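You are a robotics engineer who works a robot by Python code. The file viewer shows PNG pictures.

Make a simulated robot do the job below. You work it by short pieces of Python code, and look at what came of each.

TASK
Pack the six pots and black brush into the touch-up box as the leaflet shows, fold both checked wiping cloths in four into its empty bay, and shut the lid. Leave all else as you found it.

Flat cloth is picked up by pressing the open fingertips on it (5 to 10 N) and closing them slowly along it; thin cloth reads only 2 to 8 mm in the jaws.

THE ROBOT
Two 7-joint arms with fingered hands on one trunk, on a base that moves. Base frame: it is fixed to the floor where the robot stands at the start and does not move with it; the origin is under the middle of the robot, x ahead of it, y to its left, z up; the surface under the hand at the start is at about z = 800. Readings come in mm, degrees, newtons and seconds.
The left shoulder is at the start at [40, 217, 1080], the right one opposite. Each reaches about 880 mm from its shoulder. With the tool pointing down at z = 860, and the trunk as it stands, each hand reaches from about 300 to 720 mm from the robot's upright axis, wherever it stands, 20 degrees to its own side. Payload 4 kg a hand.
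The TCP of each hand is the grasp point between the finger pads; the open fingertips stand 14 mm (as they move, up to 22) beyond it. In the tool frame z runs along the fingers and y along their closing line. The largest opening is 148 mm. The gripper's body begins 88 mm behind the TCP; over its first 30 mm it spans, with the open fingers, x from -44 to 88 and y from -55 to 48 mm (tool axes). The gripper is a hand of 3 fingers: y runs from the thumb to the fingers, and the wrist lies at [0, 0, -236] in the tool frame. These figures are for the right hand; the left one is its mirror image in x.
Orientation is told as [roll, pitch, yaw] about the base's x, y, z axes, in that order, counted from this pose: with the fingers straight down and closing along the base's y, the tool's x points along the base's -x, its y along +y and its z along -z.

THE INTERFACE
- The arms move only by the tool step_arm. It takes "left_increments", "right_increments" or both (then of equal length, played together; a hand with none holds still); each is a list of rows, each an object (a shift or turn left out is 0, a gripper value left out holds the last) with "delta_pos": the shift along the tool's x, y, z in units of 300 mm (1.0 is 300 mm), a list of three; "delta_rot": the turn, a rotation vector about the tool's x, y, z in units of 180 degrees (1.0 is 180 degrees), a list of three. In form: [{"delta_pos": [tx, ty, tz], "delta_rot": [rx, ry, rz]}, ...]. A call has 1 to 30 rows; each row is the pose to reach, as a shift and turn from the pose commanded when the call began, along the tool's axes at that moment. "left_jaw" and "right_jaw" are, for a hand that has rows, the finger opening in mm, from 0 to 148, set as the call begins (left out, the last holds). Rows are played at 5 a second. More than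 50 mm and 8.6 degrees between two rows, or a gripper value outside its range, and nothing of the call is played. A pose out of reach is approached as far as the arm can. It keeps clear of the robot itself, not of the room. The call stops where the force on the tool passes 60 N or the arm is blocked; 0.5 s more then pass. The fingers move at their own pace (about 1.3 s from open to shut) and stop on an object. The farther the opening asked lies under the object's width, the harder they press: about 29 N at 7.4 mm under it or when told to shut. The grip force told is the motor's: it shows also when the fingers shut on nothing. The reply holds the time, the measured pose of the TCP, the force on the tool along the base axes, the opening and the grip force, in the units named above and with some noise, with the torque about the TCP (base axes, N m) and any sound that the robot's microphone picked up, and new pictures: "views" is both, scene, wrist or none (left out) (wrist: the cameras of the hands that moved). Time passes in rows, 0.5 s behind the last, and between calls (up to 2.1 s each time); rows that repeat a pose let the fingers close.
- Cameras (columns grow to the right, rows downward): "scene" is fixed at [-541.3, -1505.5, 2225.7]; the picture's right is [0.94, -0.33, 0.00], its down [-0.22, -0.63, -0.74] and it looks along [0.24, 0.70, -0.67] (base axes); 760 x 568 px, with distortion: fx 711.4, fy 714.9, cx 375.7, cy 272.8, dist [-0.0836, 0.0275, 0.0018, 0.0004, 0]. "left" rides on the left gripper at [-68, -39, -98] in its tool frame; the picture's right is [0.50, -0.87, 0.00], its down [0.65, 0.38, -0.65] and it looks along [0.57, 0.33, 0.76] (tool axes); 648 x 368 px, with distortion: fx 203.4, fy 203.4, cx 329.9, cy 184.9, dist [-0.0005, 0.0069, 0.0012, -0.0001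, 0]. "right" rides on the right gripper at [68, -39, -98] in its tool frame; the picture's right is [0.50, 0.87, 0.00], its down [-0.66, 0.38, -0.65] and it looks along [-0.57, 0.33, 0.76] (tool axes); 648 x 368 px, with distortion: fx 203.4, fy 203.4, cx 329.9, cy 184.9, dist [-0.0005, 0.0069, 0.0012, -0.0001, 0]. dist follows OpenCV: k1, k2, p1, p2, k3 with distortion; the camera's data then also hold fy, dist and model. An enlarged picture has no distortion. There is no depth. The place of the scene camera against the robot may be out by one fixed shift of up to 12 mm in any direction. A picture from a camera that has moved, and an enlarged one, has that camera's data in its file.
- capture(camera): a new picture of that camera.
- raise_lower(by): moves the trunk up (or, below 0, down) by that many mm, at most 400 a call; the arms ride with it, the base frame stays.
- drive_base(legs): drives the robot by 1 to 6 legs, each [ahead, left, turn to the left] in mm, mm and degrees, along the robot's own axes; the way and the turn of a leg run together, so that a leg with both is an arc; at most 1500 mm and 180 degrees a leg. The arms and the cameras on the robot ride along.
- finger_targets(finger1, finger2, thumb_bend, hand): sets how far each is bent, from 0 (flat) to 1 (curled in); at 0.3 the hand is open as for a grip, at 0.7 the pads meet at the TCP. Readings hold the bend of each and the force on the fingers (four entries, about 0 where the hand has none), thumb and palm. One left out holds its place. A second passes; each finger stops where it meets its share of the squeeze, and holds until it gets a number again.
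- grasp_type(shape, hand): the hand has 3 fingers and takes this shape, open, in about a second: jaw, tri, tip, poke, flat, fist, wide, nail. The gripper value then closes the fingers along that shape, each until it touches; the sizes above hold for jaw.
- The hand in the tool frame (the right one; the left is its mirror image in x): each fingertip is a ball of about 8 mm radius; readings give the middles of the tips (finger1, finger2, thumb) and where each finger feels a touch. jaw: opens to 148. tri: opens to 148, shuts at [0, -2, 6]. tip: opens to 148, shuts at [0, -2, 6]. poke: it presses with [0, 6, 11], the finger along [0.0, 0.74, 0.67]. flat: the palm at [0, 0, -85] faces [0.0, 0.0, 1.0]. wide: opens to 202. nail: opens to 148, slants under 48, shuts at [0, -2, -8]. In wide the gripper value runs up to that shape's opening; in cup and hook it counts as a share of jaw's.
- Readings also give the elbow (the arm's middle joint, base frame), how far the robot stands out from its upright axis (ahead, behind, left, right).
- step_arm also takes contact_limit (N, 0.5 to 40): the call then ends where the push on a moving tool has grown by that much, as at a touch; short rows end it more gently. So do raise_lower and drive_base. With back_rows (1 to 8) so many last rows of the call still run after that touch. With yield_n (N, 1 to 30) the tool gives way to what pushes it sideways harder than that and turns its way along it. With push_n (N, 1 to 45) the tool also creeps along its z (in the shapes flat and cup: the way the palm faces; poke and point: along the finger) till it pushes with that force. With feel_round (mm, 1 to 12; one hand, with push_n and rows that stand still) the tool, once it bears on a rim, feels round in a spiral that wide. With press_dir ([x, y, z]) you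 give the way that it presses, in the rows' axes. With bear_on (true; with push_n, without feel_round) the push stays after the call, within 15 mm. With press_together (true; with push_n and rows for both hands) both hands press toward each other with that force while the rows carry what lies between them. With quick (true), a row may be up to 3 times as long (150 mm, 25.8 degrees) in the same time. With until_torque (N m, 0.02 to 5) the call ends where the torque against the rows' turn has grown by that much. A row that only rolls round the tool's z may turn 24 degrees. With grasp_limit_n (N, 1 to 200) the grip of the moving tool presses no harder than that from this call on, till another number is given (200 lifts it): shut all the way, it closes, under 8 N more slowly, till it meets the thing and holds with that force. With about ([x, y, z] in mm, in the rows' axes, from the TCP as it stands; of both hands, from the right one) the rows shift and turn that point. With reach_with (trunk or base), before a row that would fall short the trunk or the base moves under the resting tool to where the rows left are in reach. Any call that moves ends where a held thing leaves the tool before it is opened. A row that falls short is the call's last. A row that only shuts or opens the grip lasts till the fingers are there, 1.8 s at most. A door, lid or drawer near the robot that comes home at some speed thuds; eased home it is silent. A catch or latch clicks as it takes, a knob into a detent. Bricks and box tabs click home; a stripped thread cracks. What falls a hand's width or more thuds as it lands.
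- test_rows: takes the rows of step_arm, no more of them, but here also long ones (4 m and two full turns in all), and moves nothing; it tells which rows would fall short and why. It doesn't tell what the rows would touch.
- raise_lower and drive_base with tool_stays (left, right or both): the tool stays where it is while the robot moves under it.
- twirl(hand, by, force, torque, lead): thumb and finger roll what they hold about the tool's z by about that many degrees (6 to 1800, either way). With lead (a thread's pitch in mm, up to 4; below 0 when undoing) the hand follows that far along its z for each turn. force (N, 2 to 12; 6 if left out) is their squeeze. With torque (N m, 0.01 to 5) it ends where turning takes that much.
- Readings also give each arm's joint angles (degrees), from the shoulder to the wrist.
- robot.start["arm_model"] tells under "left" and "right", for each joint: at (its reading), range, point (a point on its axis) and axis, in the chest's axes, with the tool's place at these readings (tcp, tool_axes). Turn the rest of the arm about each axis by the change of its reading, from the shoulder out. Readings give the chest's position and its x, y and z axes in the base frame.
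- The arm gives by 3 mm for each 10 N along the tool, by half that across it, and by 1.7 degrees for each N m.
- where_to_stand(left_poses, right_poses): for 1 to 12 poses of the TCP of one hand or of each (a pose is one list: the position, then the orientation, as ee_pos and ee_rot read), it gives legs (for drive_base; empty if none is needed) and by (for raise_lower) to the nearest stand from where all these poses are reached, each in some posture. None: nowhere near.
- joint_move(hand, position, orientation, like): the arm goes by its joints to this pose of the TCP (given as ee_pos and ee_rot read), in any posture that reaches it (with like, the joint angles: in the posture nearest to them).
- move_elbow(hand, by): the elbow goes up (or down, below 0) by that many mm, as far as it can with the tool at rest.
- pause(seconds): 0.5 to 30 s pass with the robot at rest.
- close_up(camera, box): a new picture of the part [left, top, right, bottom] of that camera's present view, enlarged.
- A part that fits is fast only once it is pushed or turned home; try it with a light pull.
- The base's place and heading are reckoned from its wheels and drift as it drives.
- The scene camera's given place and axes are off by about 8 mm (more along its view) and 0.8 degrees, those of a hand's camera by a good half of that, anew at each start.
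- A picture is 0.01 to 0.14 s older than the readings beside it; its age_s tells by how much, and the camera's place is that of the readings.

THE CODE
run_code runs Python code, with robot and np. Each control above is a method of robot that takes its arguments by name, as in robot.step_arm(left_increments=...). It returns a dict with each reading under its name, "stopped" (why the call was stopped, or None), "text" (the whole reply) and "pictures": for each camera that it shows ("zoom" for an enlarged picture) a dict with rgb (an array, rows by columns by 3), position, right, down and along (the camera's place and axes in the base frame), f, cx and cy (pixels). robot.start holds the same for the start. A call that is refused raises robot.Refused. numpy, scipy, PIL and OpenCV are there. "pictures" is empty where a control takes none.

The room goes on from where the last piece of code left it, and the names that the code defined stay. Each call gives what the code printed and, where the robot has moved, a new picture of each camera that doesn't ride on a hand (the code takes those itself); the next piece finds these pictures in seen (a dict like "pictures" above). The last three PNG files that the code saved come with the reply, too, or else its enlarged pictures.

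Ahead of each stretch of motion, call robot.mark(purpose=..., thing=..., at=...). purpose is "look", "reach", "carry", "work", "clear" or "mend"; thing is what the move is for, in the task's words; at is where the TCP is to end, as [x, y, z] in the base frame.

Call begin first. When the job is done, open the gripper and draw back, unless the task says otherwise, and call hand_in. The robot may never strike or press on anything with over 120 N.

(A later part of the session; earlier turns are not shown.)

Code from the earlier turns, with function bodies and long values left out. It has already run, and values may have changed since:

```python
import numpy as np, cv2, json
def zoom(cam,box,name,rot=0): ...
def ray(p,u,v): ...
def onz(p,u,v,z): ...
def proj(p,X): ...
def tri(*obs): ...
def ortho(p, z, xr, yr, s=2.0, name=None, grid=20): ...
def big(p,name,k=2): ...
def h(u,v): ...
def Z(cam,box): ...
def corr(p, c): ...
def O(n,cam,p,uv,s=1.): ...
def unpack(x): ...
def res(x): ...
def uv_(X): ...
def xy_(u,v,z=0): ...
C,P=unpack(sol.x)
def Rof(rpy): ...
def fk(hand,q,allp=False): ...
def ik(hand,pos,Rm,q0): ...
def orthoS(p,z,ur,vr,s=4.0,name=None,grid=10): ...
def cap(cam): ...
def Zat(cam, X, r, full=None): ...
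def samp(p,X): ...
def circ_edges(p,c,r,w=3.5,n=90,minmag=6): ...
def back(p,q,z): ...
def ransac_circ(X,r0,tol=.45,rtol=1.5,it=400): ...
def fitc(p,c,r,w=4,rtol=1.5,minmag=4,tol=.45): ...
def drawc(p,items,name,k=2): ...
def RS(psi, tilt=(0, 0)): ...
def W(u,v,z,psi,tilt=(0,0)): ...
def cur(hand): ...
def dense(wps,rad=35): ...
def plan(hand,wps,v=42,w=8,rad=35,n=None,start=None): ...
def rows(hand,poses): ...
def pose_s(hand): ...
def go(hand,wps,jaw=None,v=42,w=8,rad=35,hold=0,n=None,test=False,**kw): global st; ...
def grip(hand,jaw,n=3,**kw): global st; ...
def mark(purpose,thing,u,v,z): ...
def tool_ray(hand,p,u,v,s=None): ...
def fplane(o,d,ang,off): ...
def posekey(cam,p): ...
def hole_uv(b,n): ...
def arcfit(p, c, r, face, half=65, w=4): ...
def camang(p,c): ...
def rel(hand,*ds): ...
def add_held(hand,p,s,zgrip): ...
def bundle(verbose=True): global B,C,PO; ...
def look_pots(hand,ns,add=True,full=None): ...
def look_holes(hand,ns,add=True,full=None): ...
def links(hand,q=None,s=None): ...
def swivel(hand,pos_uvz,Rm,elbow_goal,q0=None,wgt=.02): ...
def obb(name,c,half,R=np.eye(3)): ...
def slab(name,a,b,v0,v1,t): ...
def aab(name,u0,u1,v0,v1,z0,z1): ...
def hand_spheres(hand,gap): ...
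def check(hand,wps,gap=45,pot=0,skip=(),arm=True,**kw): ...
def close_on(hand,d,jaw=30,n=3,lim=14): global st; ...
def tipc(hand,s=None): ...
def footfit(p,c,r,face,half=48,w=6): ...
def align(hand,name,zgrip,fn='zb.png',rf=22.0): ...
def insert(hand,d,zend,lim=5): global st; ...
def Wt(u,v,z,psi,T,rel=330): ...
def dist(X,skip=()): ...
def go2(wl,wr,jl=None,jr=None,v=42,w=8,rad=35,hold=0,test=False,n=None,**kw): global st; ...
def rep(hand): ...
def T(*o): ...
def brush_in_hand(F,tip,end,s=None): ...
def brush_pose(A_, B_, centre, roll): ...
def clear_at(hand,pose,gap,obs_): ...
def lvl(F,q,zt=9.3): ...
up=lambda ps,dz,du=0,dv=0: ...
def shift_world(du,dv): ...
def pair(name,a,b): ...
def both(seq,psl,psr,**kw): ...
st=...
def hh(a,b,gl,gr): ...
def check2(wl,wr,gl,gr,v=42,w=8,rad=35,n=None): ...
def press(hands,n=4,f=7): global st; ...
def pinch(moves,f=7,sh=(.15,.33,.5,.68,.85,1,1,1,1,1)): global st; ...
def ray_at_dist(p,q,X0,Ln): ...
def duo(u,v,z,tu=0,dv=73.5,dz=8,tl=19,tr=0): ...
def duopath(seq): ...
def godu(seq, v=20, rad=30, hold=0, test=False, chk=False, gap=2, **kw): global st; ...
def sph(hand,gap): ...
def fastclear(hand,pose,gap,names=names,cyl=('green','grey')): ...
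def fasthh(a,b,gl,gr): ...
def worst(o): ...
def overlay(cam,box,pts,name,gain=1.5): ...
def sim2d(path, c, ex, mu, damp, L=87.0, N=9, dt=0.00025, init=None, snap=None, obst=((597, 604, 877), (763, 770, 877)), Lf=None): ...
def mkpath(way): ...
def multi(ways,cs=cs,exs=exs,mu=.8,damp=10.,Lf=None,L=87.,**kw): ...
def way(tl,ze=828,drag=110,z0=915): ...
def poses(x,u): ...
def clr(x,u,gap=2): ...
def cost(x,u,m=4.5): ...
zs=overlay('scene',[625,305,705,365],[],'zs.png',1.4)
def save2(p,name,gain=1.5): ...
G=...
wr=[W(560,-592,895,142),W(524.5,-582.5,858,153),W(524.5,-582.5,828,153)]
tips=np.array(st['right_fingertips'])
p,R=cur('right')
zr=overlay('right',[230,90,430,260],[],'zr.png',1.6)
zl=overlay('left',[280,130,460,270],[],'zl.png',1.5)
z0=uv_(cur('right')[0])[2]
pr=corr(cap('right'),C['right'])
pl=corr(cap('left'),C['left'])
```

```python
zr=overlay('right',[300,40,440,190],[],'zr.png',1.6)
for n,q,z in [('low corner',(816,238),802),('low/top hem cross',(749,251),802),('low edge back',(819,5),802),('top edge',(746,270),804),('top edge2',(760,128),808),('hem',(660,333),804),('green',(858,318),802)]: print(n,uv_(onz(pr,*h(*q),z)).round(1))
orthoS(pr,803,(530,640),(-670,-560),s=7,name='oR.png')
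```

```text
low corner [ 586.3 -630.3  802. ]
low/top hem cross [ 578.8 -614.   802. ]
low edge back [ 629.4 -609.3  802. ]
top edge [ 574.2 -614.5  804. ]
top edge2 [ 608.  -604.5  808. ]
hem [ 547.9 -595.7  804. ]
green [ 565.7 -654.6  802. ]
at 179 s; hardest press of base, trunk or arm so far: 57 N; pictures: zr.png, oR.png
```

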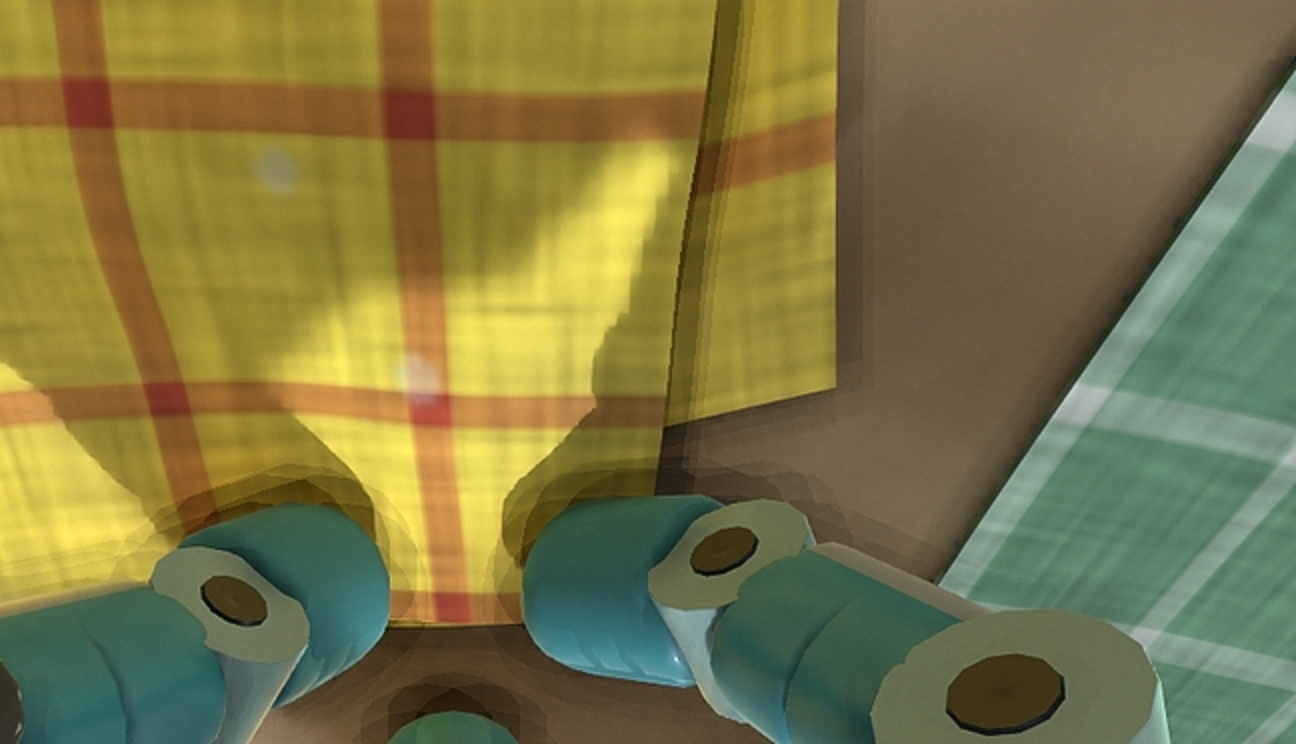

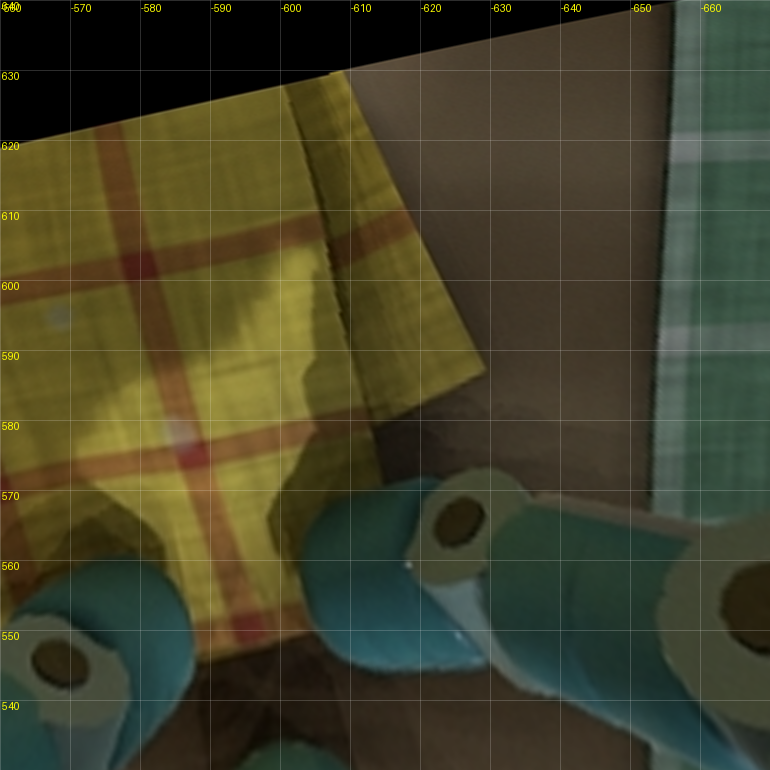

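```python
mark('reach','yellow checked cloth: both open corners',569,-623.5,819)
go('right',[W(547.5,-600,833,156),W(566,-620,838,104),W(569.2,-623.4,830,95.3),W(569.2,-623.4,820,95.3)],jaw=29.5,v=14,w=8.3,rad=8)
pr=corr(cap('right'),C['right'])
tips=np.array(st['right_fingertips']); p,R=cur('right'); print([uv_(p+R@t).round(1) for t in tips])
zr=overlay('right',[230,90,430,260],[],'zr.png',1.6)
```

```text
right t 181.8 uvz,psi,tilt [ 569.  -624.6  818.9] 95.5 [0.3 0.4] F [ 0.1 -0.8  0.8] gap 29.3 grip 0.1 ff [0.0, 0.0, 0.1, 0.0, 0.1, 0.0] q [  97.   46. -106.  112. -117.   94.   32.] elbow [ 443. -857. 1105.] stopped None
[array([ 558.6, -645.9,  812.9]), array([ 555.9, -605.8,  813. ]), array([ 591.2, -622.6,  813.5])]
at 182 s; hardest press of base, trunk or arm so far: 57 N; pictures: scene, zr.png
```

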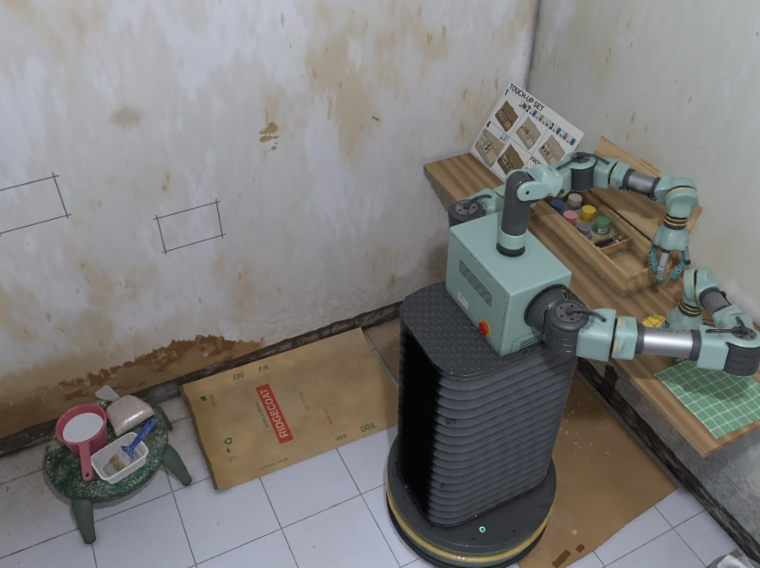

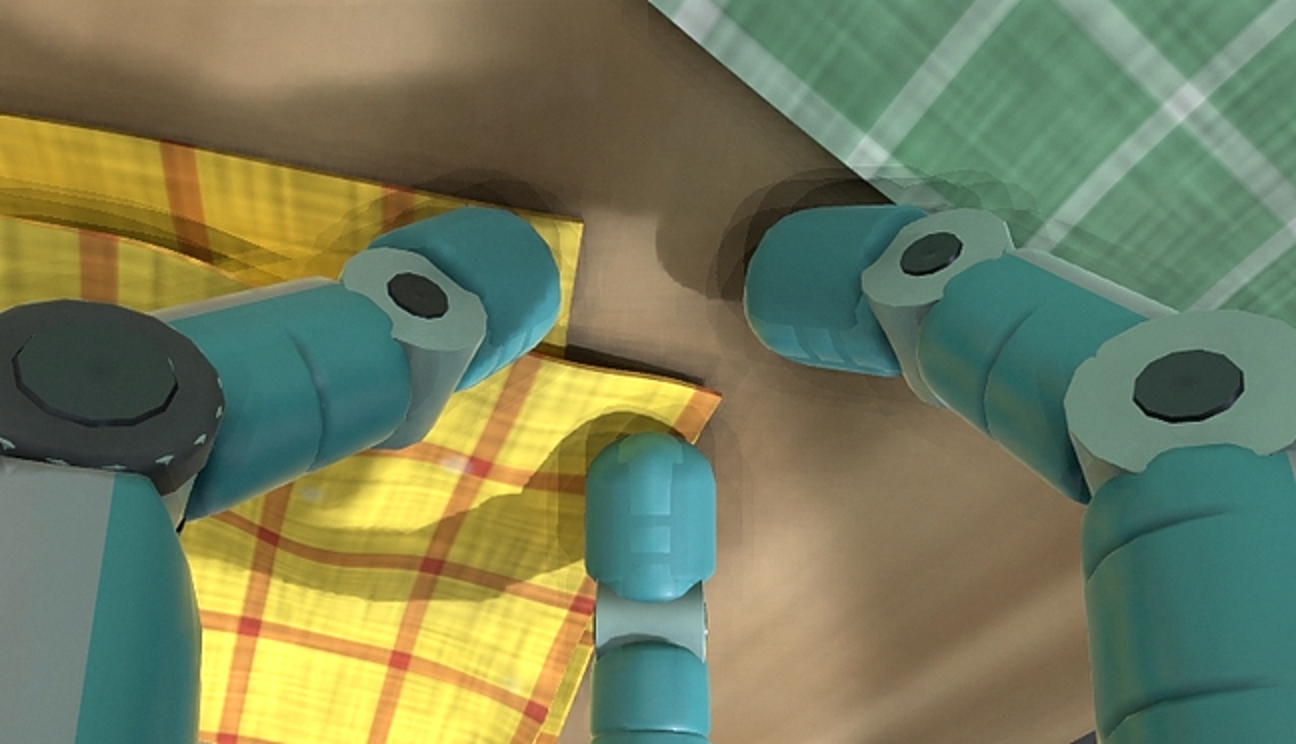

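```python
mark('work','yellow checked cloth: bring the corners together',571.5,-619,817)
press(['right'],n=3,f=5)
p,R=cur('right')
st=robot.step_arm(right_increments=rows('right',[(p+xy_(2.5,5.5,0)*s,R) for s in (.3,.6,.85,1,1)]),right_jaw=4.0,push_n=5,grasp_limit_n=6)
rep('right'); print(st['right_fingertips'])
pr=corr(cap('right'),C['right']); pl=corr(cap('left'),C['left']); big(pr,'r.png'); zl=overlay('left',[290,60,450,200],[],'zl.png',1.5)
```

```text
right t 182.5 uvz,psi,tilt [ 569.5 -623.   818.2] 95.6 [0.2 0.3] F [-0.8  1.4  4.4] gap 29.7 grip 0.0 ff [0.0, 0.1, 0.1, 0.0, 0.0, 0.0] q [  97.   46. -106.  112. -117.   94.   32.] elbow [ 441. -858. 1104.] stopped None
right t 184.1 uvz,psi,tilt [ 571.1 -618.   816.4] 95.6 [0.1 0. ] F [-0.9  0.6  2. ] gap 6.6 grip 6.4 ff [0.1, 0.1, 0.0, 0.0, 0.0, 0.0] q [  96.   45. -106.  112. -117.   94.   32.] elbow [ 443. -849. 1106.] stopped None
[[5.9, 2.6, 4.5], [-8.1, 5.5, 4.7], [0.2, -6.9, 4.9]]
at 184 s; hardest press of base, trunk or arm so far: 57 N; pictures: scene, r.png, zl.png
```

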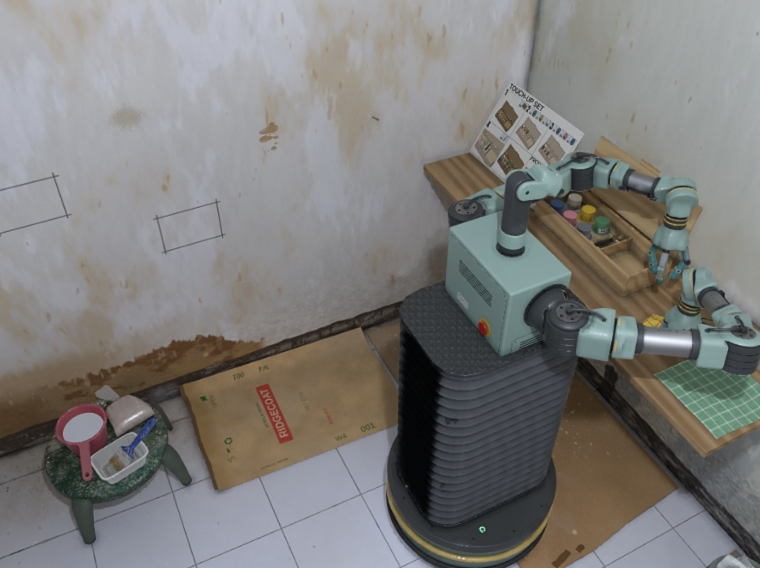

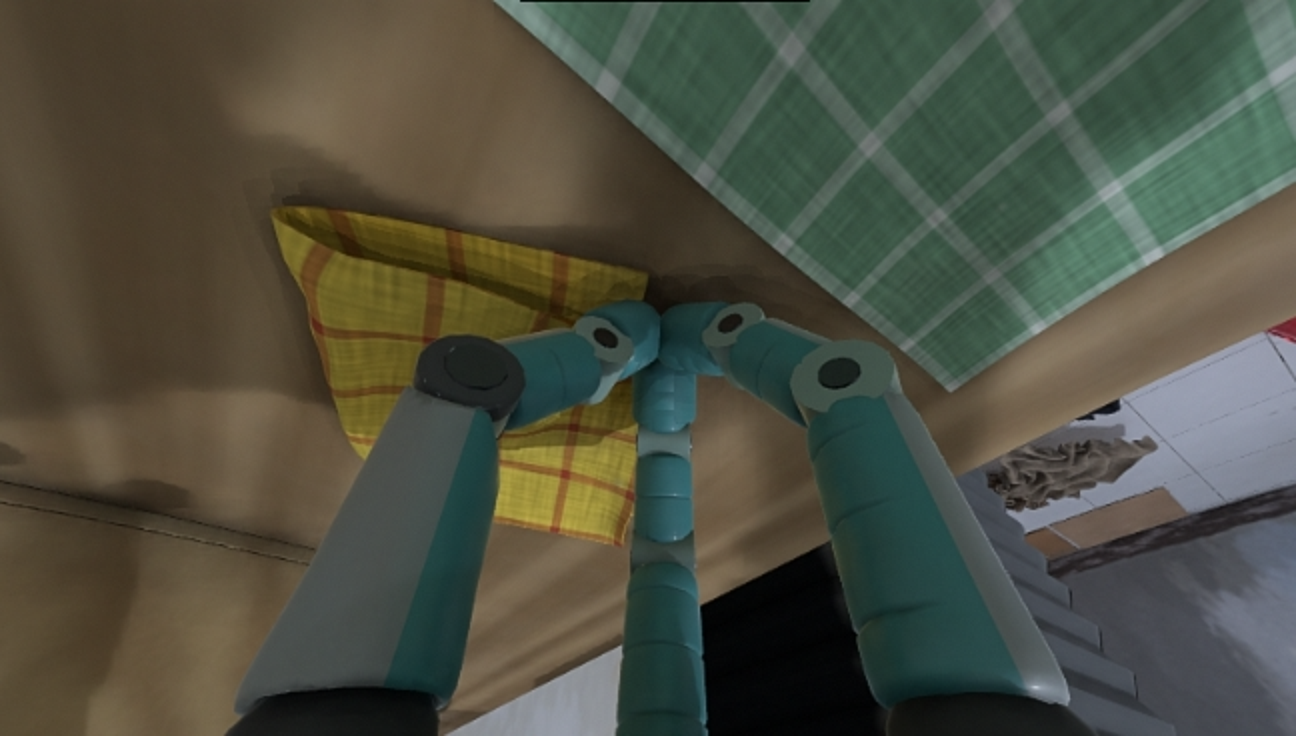

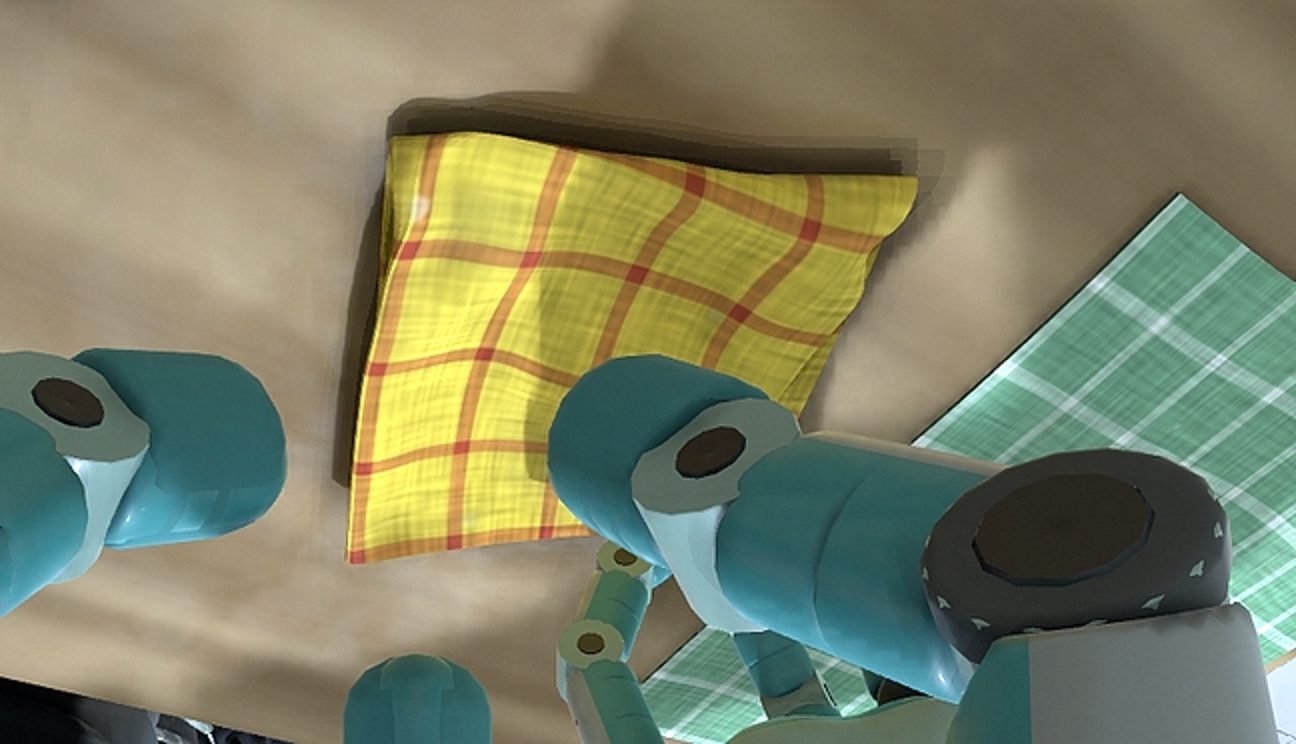

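```python
zr=overlay('right',[250,110,400,230],[],'zr.png',1.8)
mark('clear','yellow checked cloth',590,-680,915)
go('right',[W(571.5,-618.5,821,95.5)],n=1)
go('right',[W(571.5,-620,826,95.5),W(572,-628,860,96),W(590,-680,915,110)],jaw=14,v=24,rad=20)
pr=corr(cap('right'),C['right']); pl=corr(cap('left'),C['left'])
pair('oL.png',orthoS(pl,804,(500,690),(-660,-470),s=3.4),orthoS(pr,804,(500,690),(-660,-470),s=3.4))
pts=np.array([xy_(u,v,803) for u in (520,675) for v in (-478,-640)]); zr2=corr(Zat('right',pts,6,pr),C['right']); save2(zr2,'zr2.png')
```

```text
right t 184.7 uvz,psi,tilt [ 572.1 -618.7  818.7] 95.6 [0.1 0.1] F [-0.1  0.3  0.1] gap 6.7 grip 6.5 ff [0.0, 0.1, 0.0, 0.1, 0.0, 0.0] q [  97.   45. -106.  111. -117.   94.   32.] elbow [ 445. -855. 1104.] stopped None
right t 186.6 uvz,psi,tilt [ 589.  -679.1  915.7] 109.7 [-0.3 -0.1] F [-0.8 -0.2  0.2] gap 15.1 grip 0.0 ff [0.0, 0.0, 0.0, 0.0, 0.1, 0.0] q [ 111.   50. -107.  105. -110.  104.   -0.] elbow [ 405. -878. 1161.] stopped None
at 187 s; hardest press of base, trunk or arm so far: 57 N; pictures: scene, zr.png, oL.png, zr2.png
```

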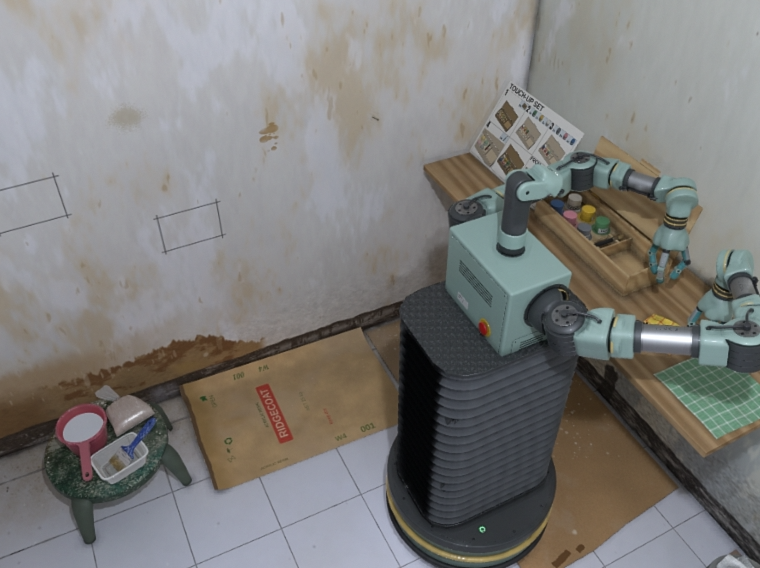

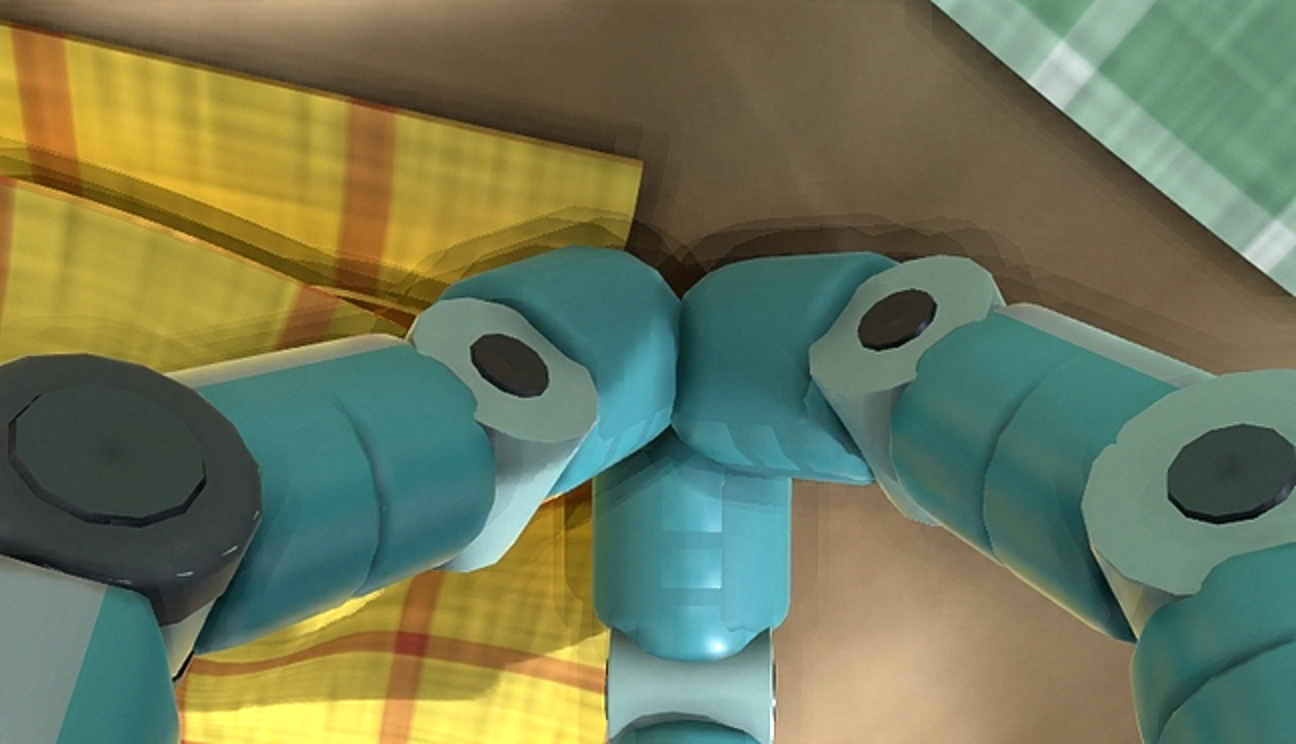

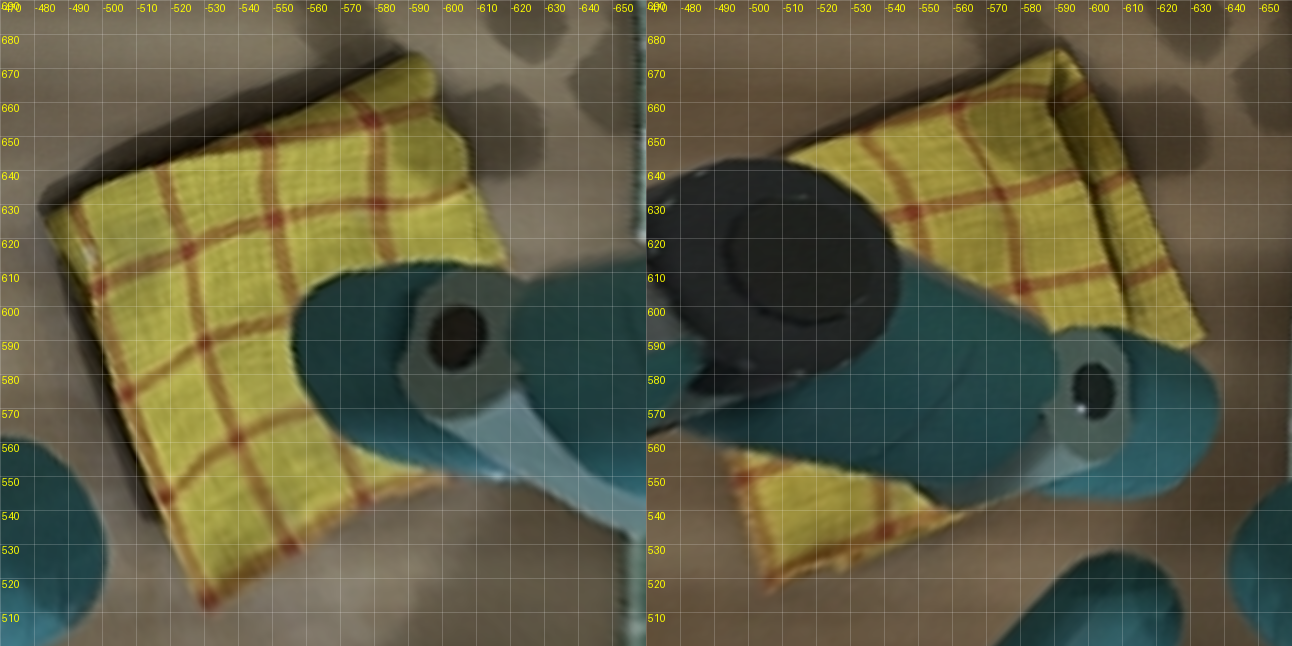

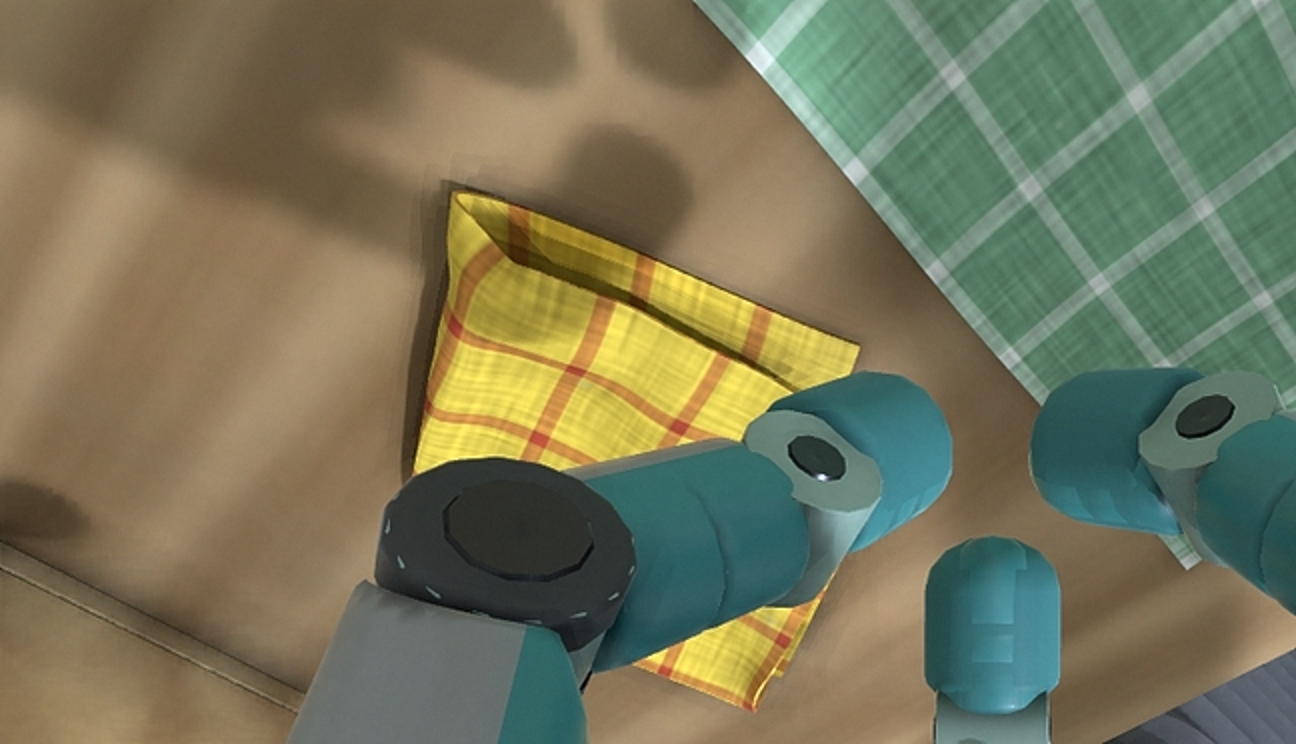

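```python
zs=overlay('scene',[630,300,710,360],[],'zs.png',1.4)
zl=overlay('left',[300,70,440,190],[],'zl.png',1.5)
zr=overlay('right',[270,110,350,190],[],'zr.png',1.8)
```

```text
at 187 s; hardest press of base, trunk or arm so far: 57 N; pictures: zs.png, zl.png, zr.png
```

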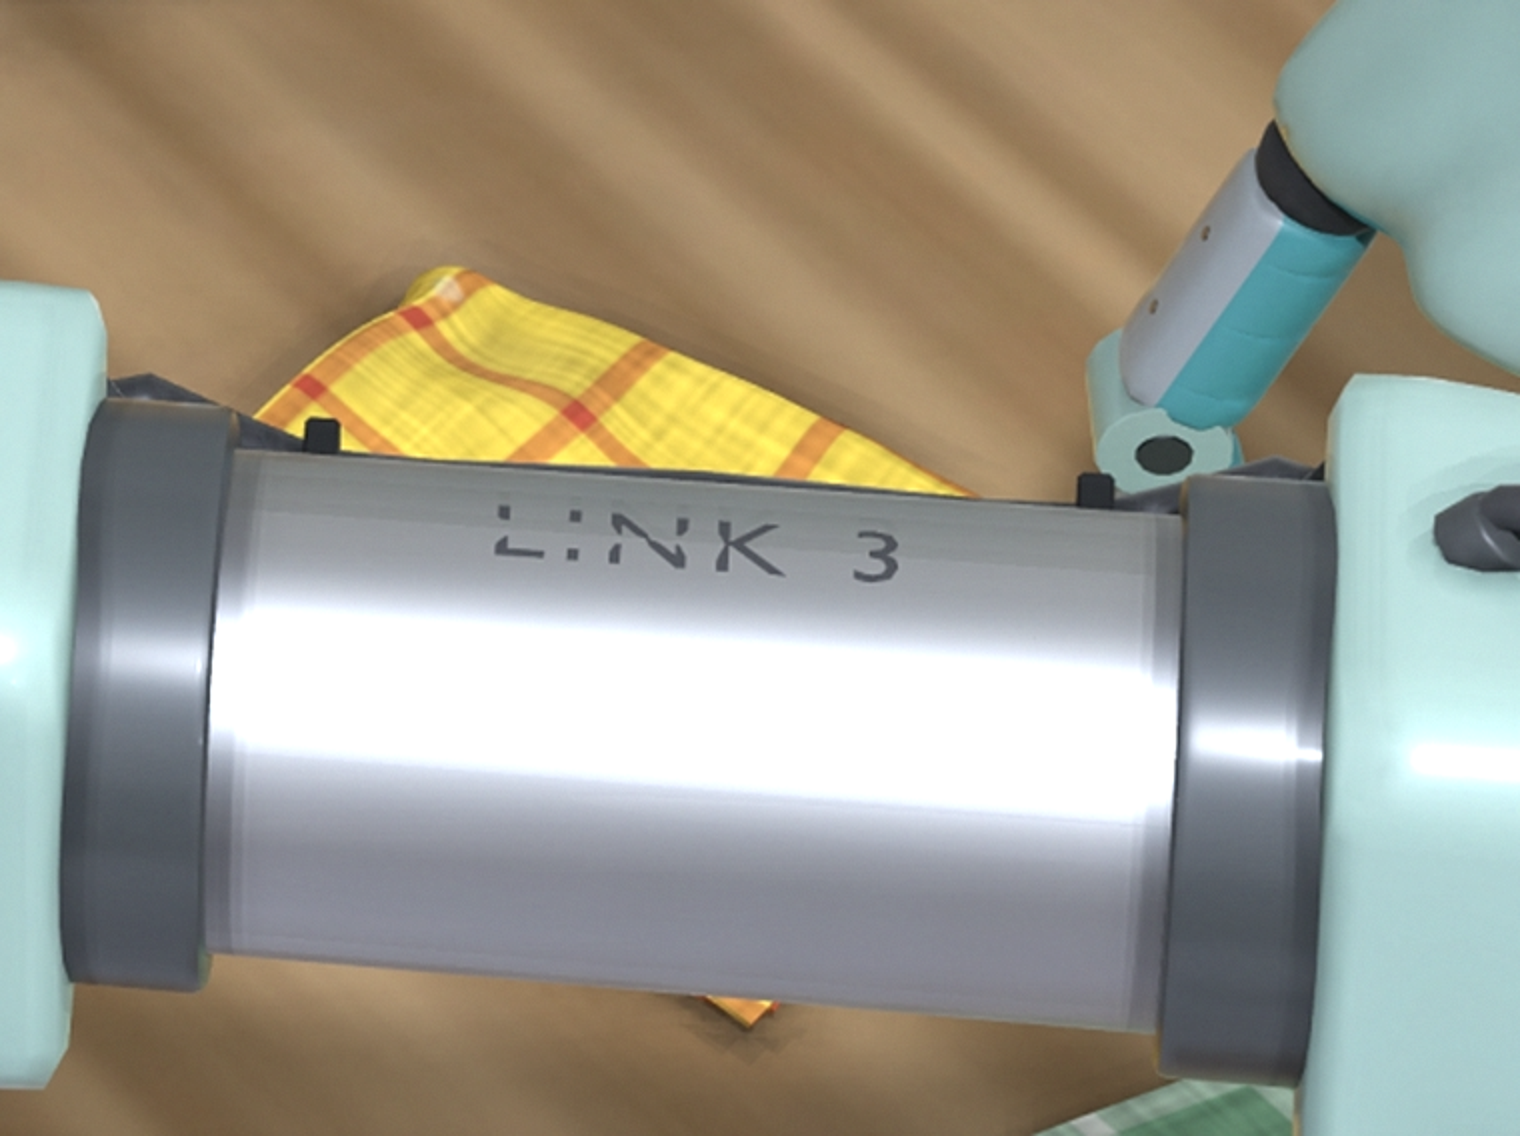

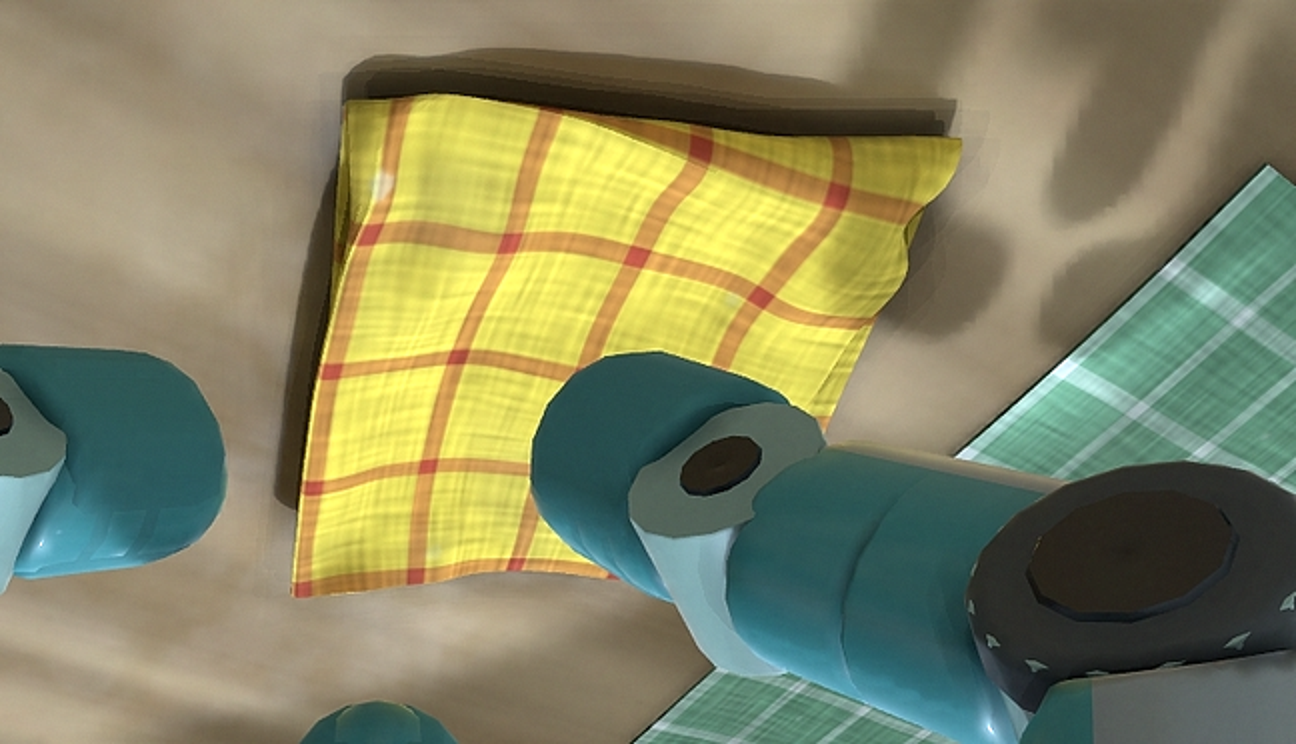

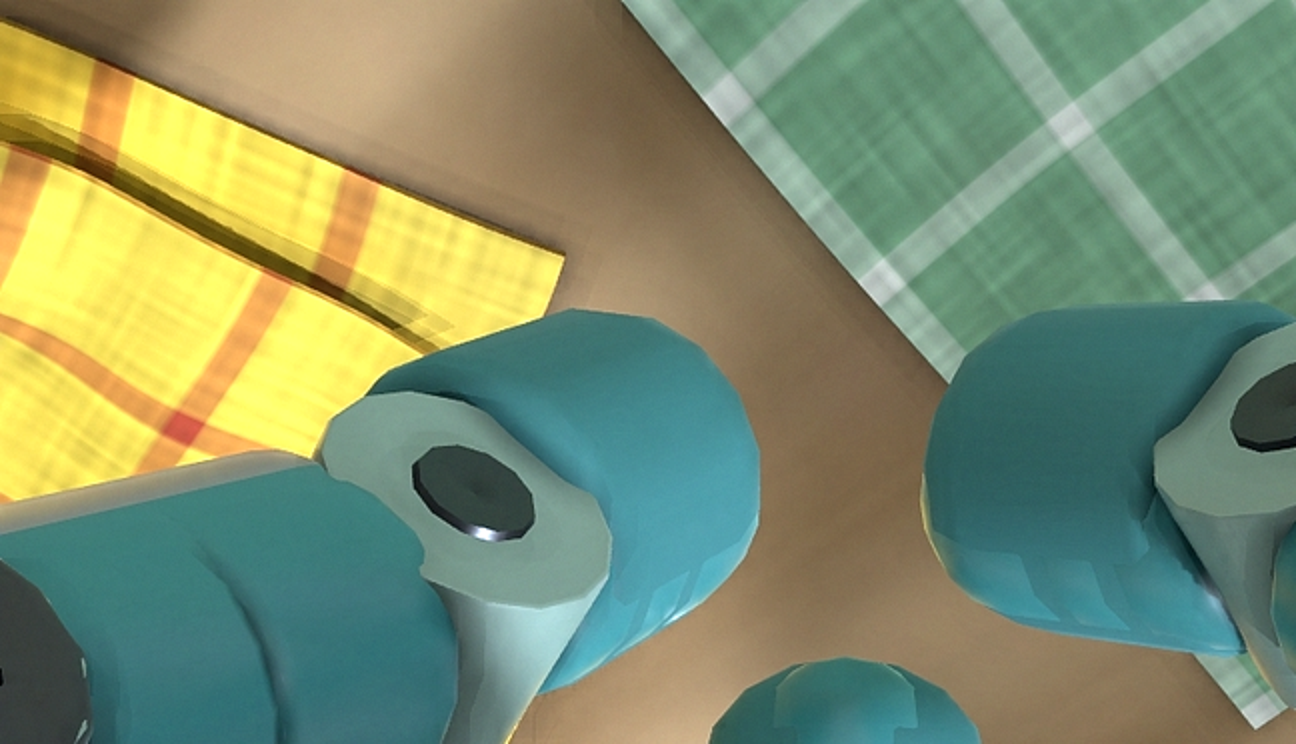

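```python
for n,q,z in [('hem t',(302,596),820),('hem1',(416,584),813),('hem2',(516,570),806),('hem3',(612,579),805),('tip',(961,139),803),('tube crease',(345,100),806)]: print(n,uv_(onz(zl,*h(*q),z)).round(1))
print('scene corner',uv_(onz(zs,*h(752,1027),804)).round(1)+[4.5,-.5,0], uv_(onz(zs,*h(778,1010),803)).round(1)+[4.5,-.5,0])
for n,q,z in [('low corner',(565,256),802),('low hem',(548,315),802),('low edge',(0,18),802),('top edge',(435,352),807)]: print(n,uv_(onz(zr,*h(*q),z)).round(1))
```

```text
hem t [ 524.8 -524.4  820. ]
hem1 [ 533.7 -551.9  813. ]
hem2 [ 542.8 -577.3  806. ]
hem3 [ 549.7 -603.5  805. ]
tip [ 674.3 -594.5  803. ]
tube crease [ 626.6 -482.4  806. ]
scene corner [ 553.  -625.7  804. ] [ 559.8 -624.3  803. ]
low corner [ 590.1 -633.9  802. ]
low hem [ 585.9 -626.7  802. ]
low edge [ 650.2 -606.6  802. ]
top edge [ 592.7 -615.   807. ]
at 187 s; hardest press of base, trunk or arm so far: 57 N; pictures: none, as the robot has not moved
```

```python
mark('mend','yellow checked cloth: pinch the upper corner',542.6,-595.8,818)
wr=[W(560,-630,880,145),W(542.6,-595.8,852,166.5),W(542.6,-595.8,820,166.5)]
print(min(fasthh(cur('left'),p,37,36) for p in plan('right',wr,v=30)))
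go('right',wr,jaw=36,v=30,rad=25)
tips=np.array(st['right_fingertips']); p,R=cur('right'); print([uv_(p+R@t).round(1) for t in tips])
pr=corr(cap('right'),C['right']); zr=overlay('right',[230,70,430,240],[],'zr.png',1.6)
```

```text
58.65075063845913
right t 189.0 uvz,psi,tilt [ 543.8 -595.3  820.4] 166.7 [0.2 0.3] F [-0.9 -1.2 -0.4] gap 36.3 grip 0.2 ff [0.0, 0.0, 0.0, 0.0, 0.0, 0.0] q [ 101.   43. -110.  118. -115.   90.  -30.] elbow [ 448. -842. 1122.] stopped None
[array([ 562.5, -612.7,  814.7]), array([ 518.8, -602.4,  814.9]), array([ 549.2, -570.1,  813.8])]
at 189 s; hardest press of base, trunk or arm so far: 57 N; pictures: scene, zr.png
```

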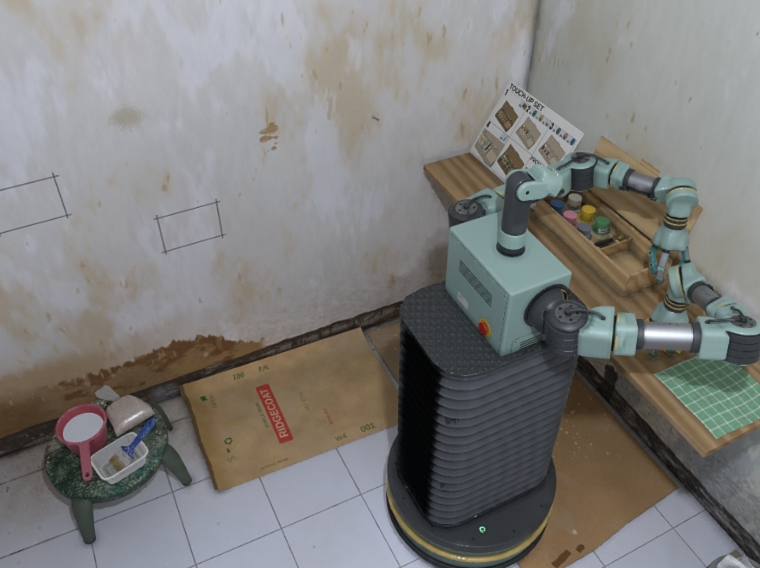

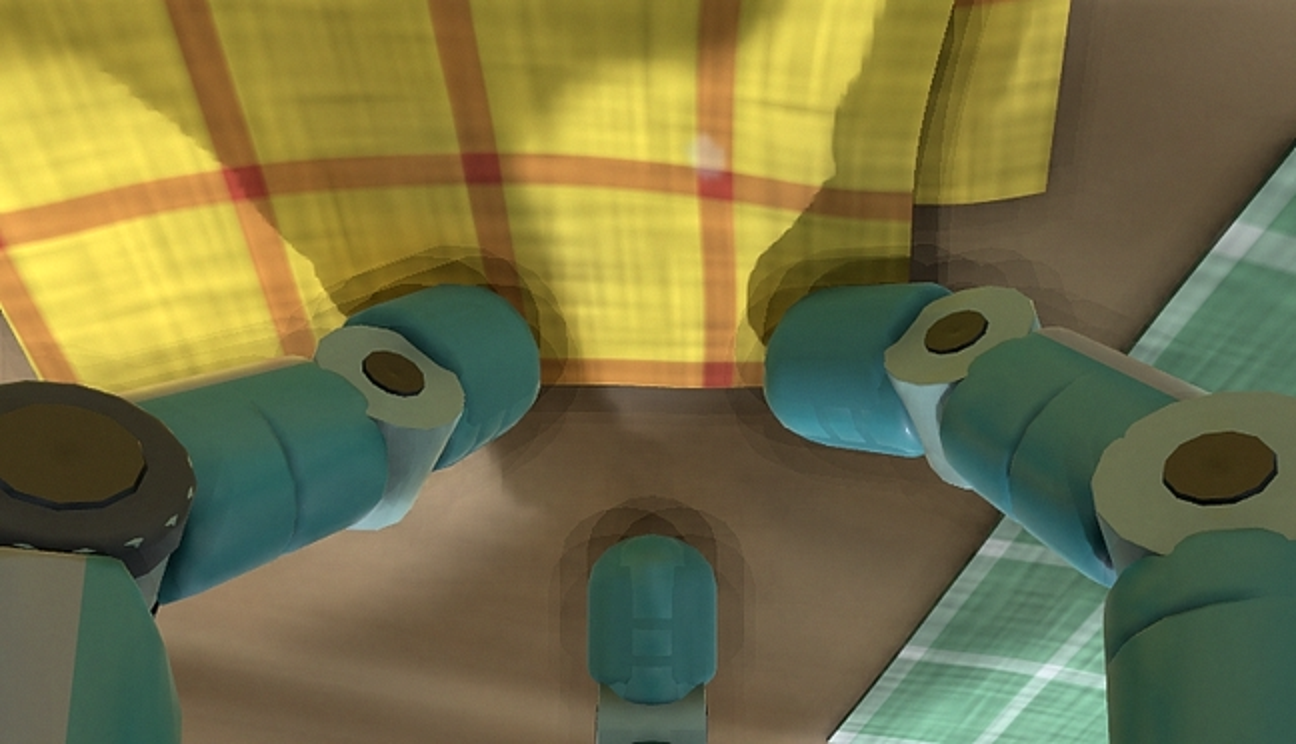

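```python
mark('work','yellow checked cloth: lay the upper corner square',596,-599,868)
press(['right'],n=3,f=7)
pinch({'right':(6,1.8,0)},sh=(.2,.45,.7,.9,1,1,1,1))
pr=corr(cap('right'),C['right']); big(pr,'rA.png')
go('right',[W(556,-594,850,168),W(575,-597,872,172),W(596,-599,868,176)],v=16,rad=25)
pr=corr(cap('right'),C['right']); pl=corr(cap('left'),C['left']); big(pr,'r.png'); zl=overlay('left',[290,60,460,230],[],'zl.png',1.5)
```

```text
right t 189.9 uvz,psi,tilt [ 542.9 -595.   816.8] 166.8 [-0.1  0.1] F [-1.2  1.1  7.5] gap 36.6 grip 0.0 ff [0.0, 0.0, 0.1, 0.0, 0.0, 0.1] q [ 100.   43. -110.  118. -115.   89.  -30.] elbow [ 450. -845. 1121.] stopped None
right t 192.1 uvz,psi,tilt [ 548.2 -593.1  818.1] 166.8 [-0.1  0.2] F [-0.2  0.9  6.7] gap 1.0 grip 7.3 ff [0.0, 0.0, 0.0, 0.0, 0.0, 0.0] q [ 100.   42. -110.  116. -115.   90.  -30.] elbow [ 451. -842. 1123.] stopped None
   tips [[6.0, 4.2, 5.7], [-4.9, 1.2, 5.5], [0.6, -11.2, 6.5]]
right t 194.1 uvz,psi,tilt [ 596.2 -600.6  863.6] 175.7 [ 0.4 -0.1] F [ 0.1 -0.  -0.2] gap 0.7 grip 7.7 ff [0.0, 0.0, 0.0, 0.0, 0.1, 0.0] q [ 105.   40. -110.  105. -108.   93.  -52.] elbow [ 454. -828. 1148.] stopped None
at 194 s; hardest press of base, trunk or arm so far: 57 N; pictures: scene, rA.png, r.png, zl.png
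```

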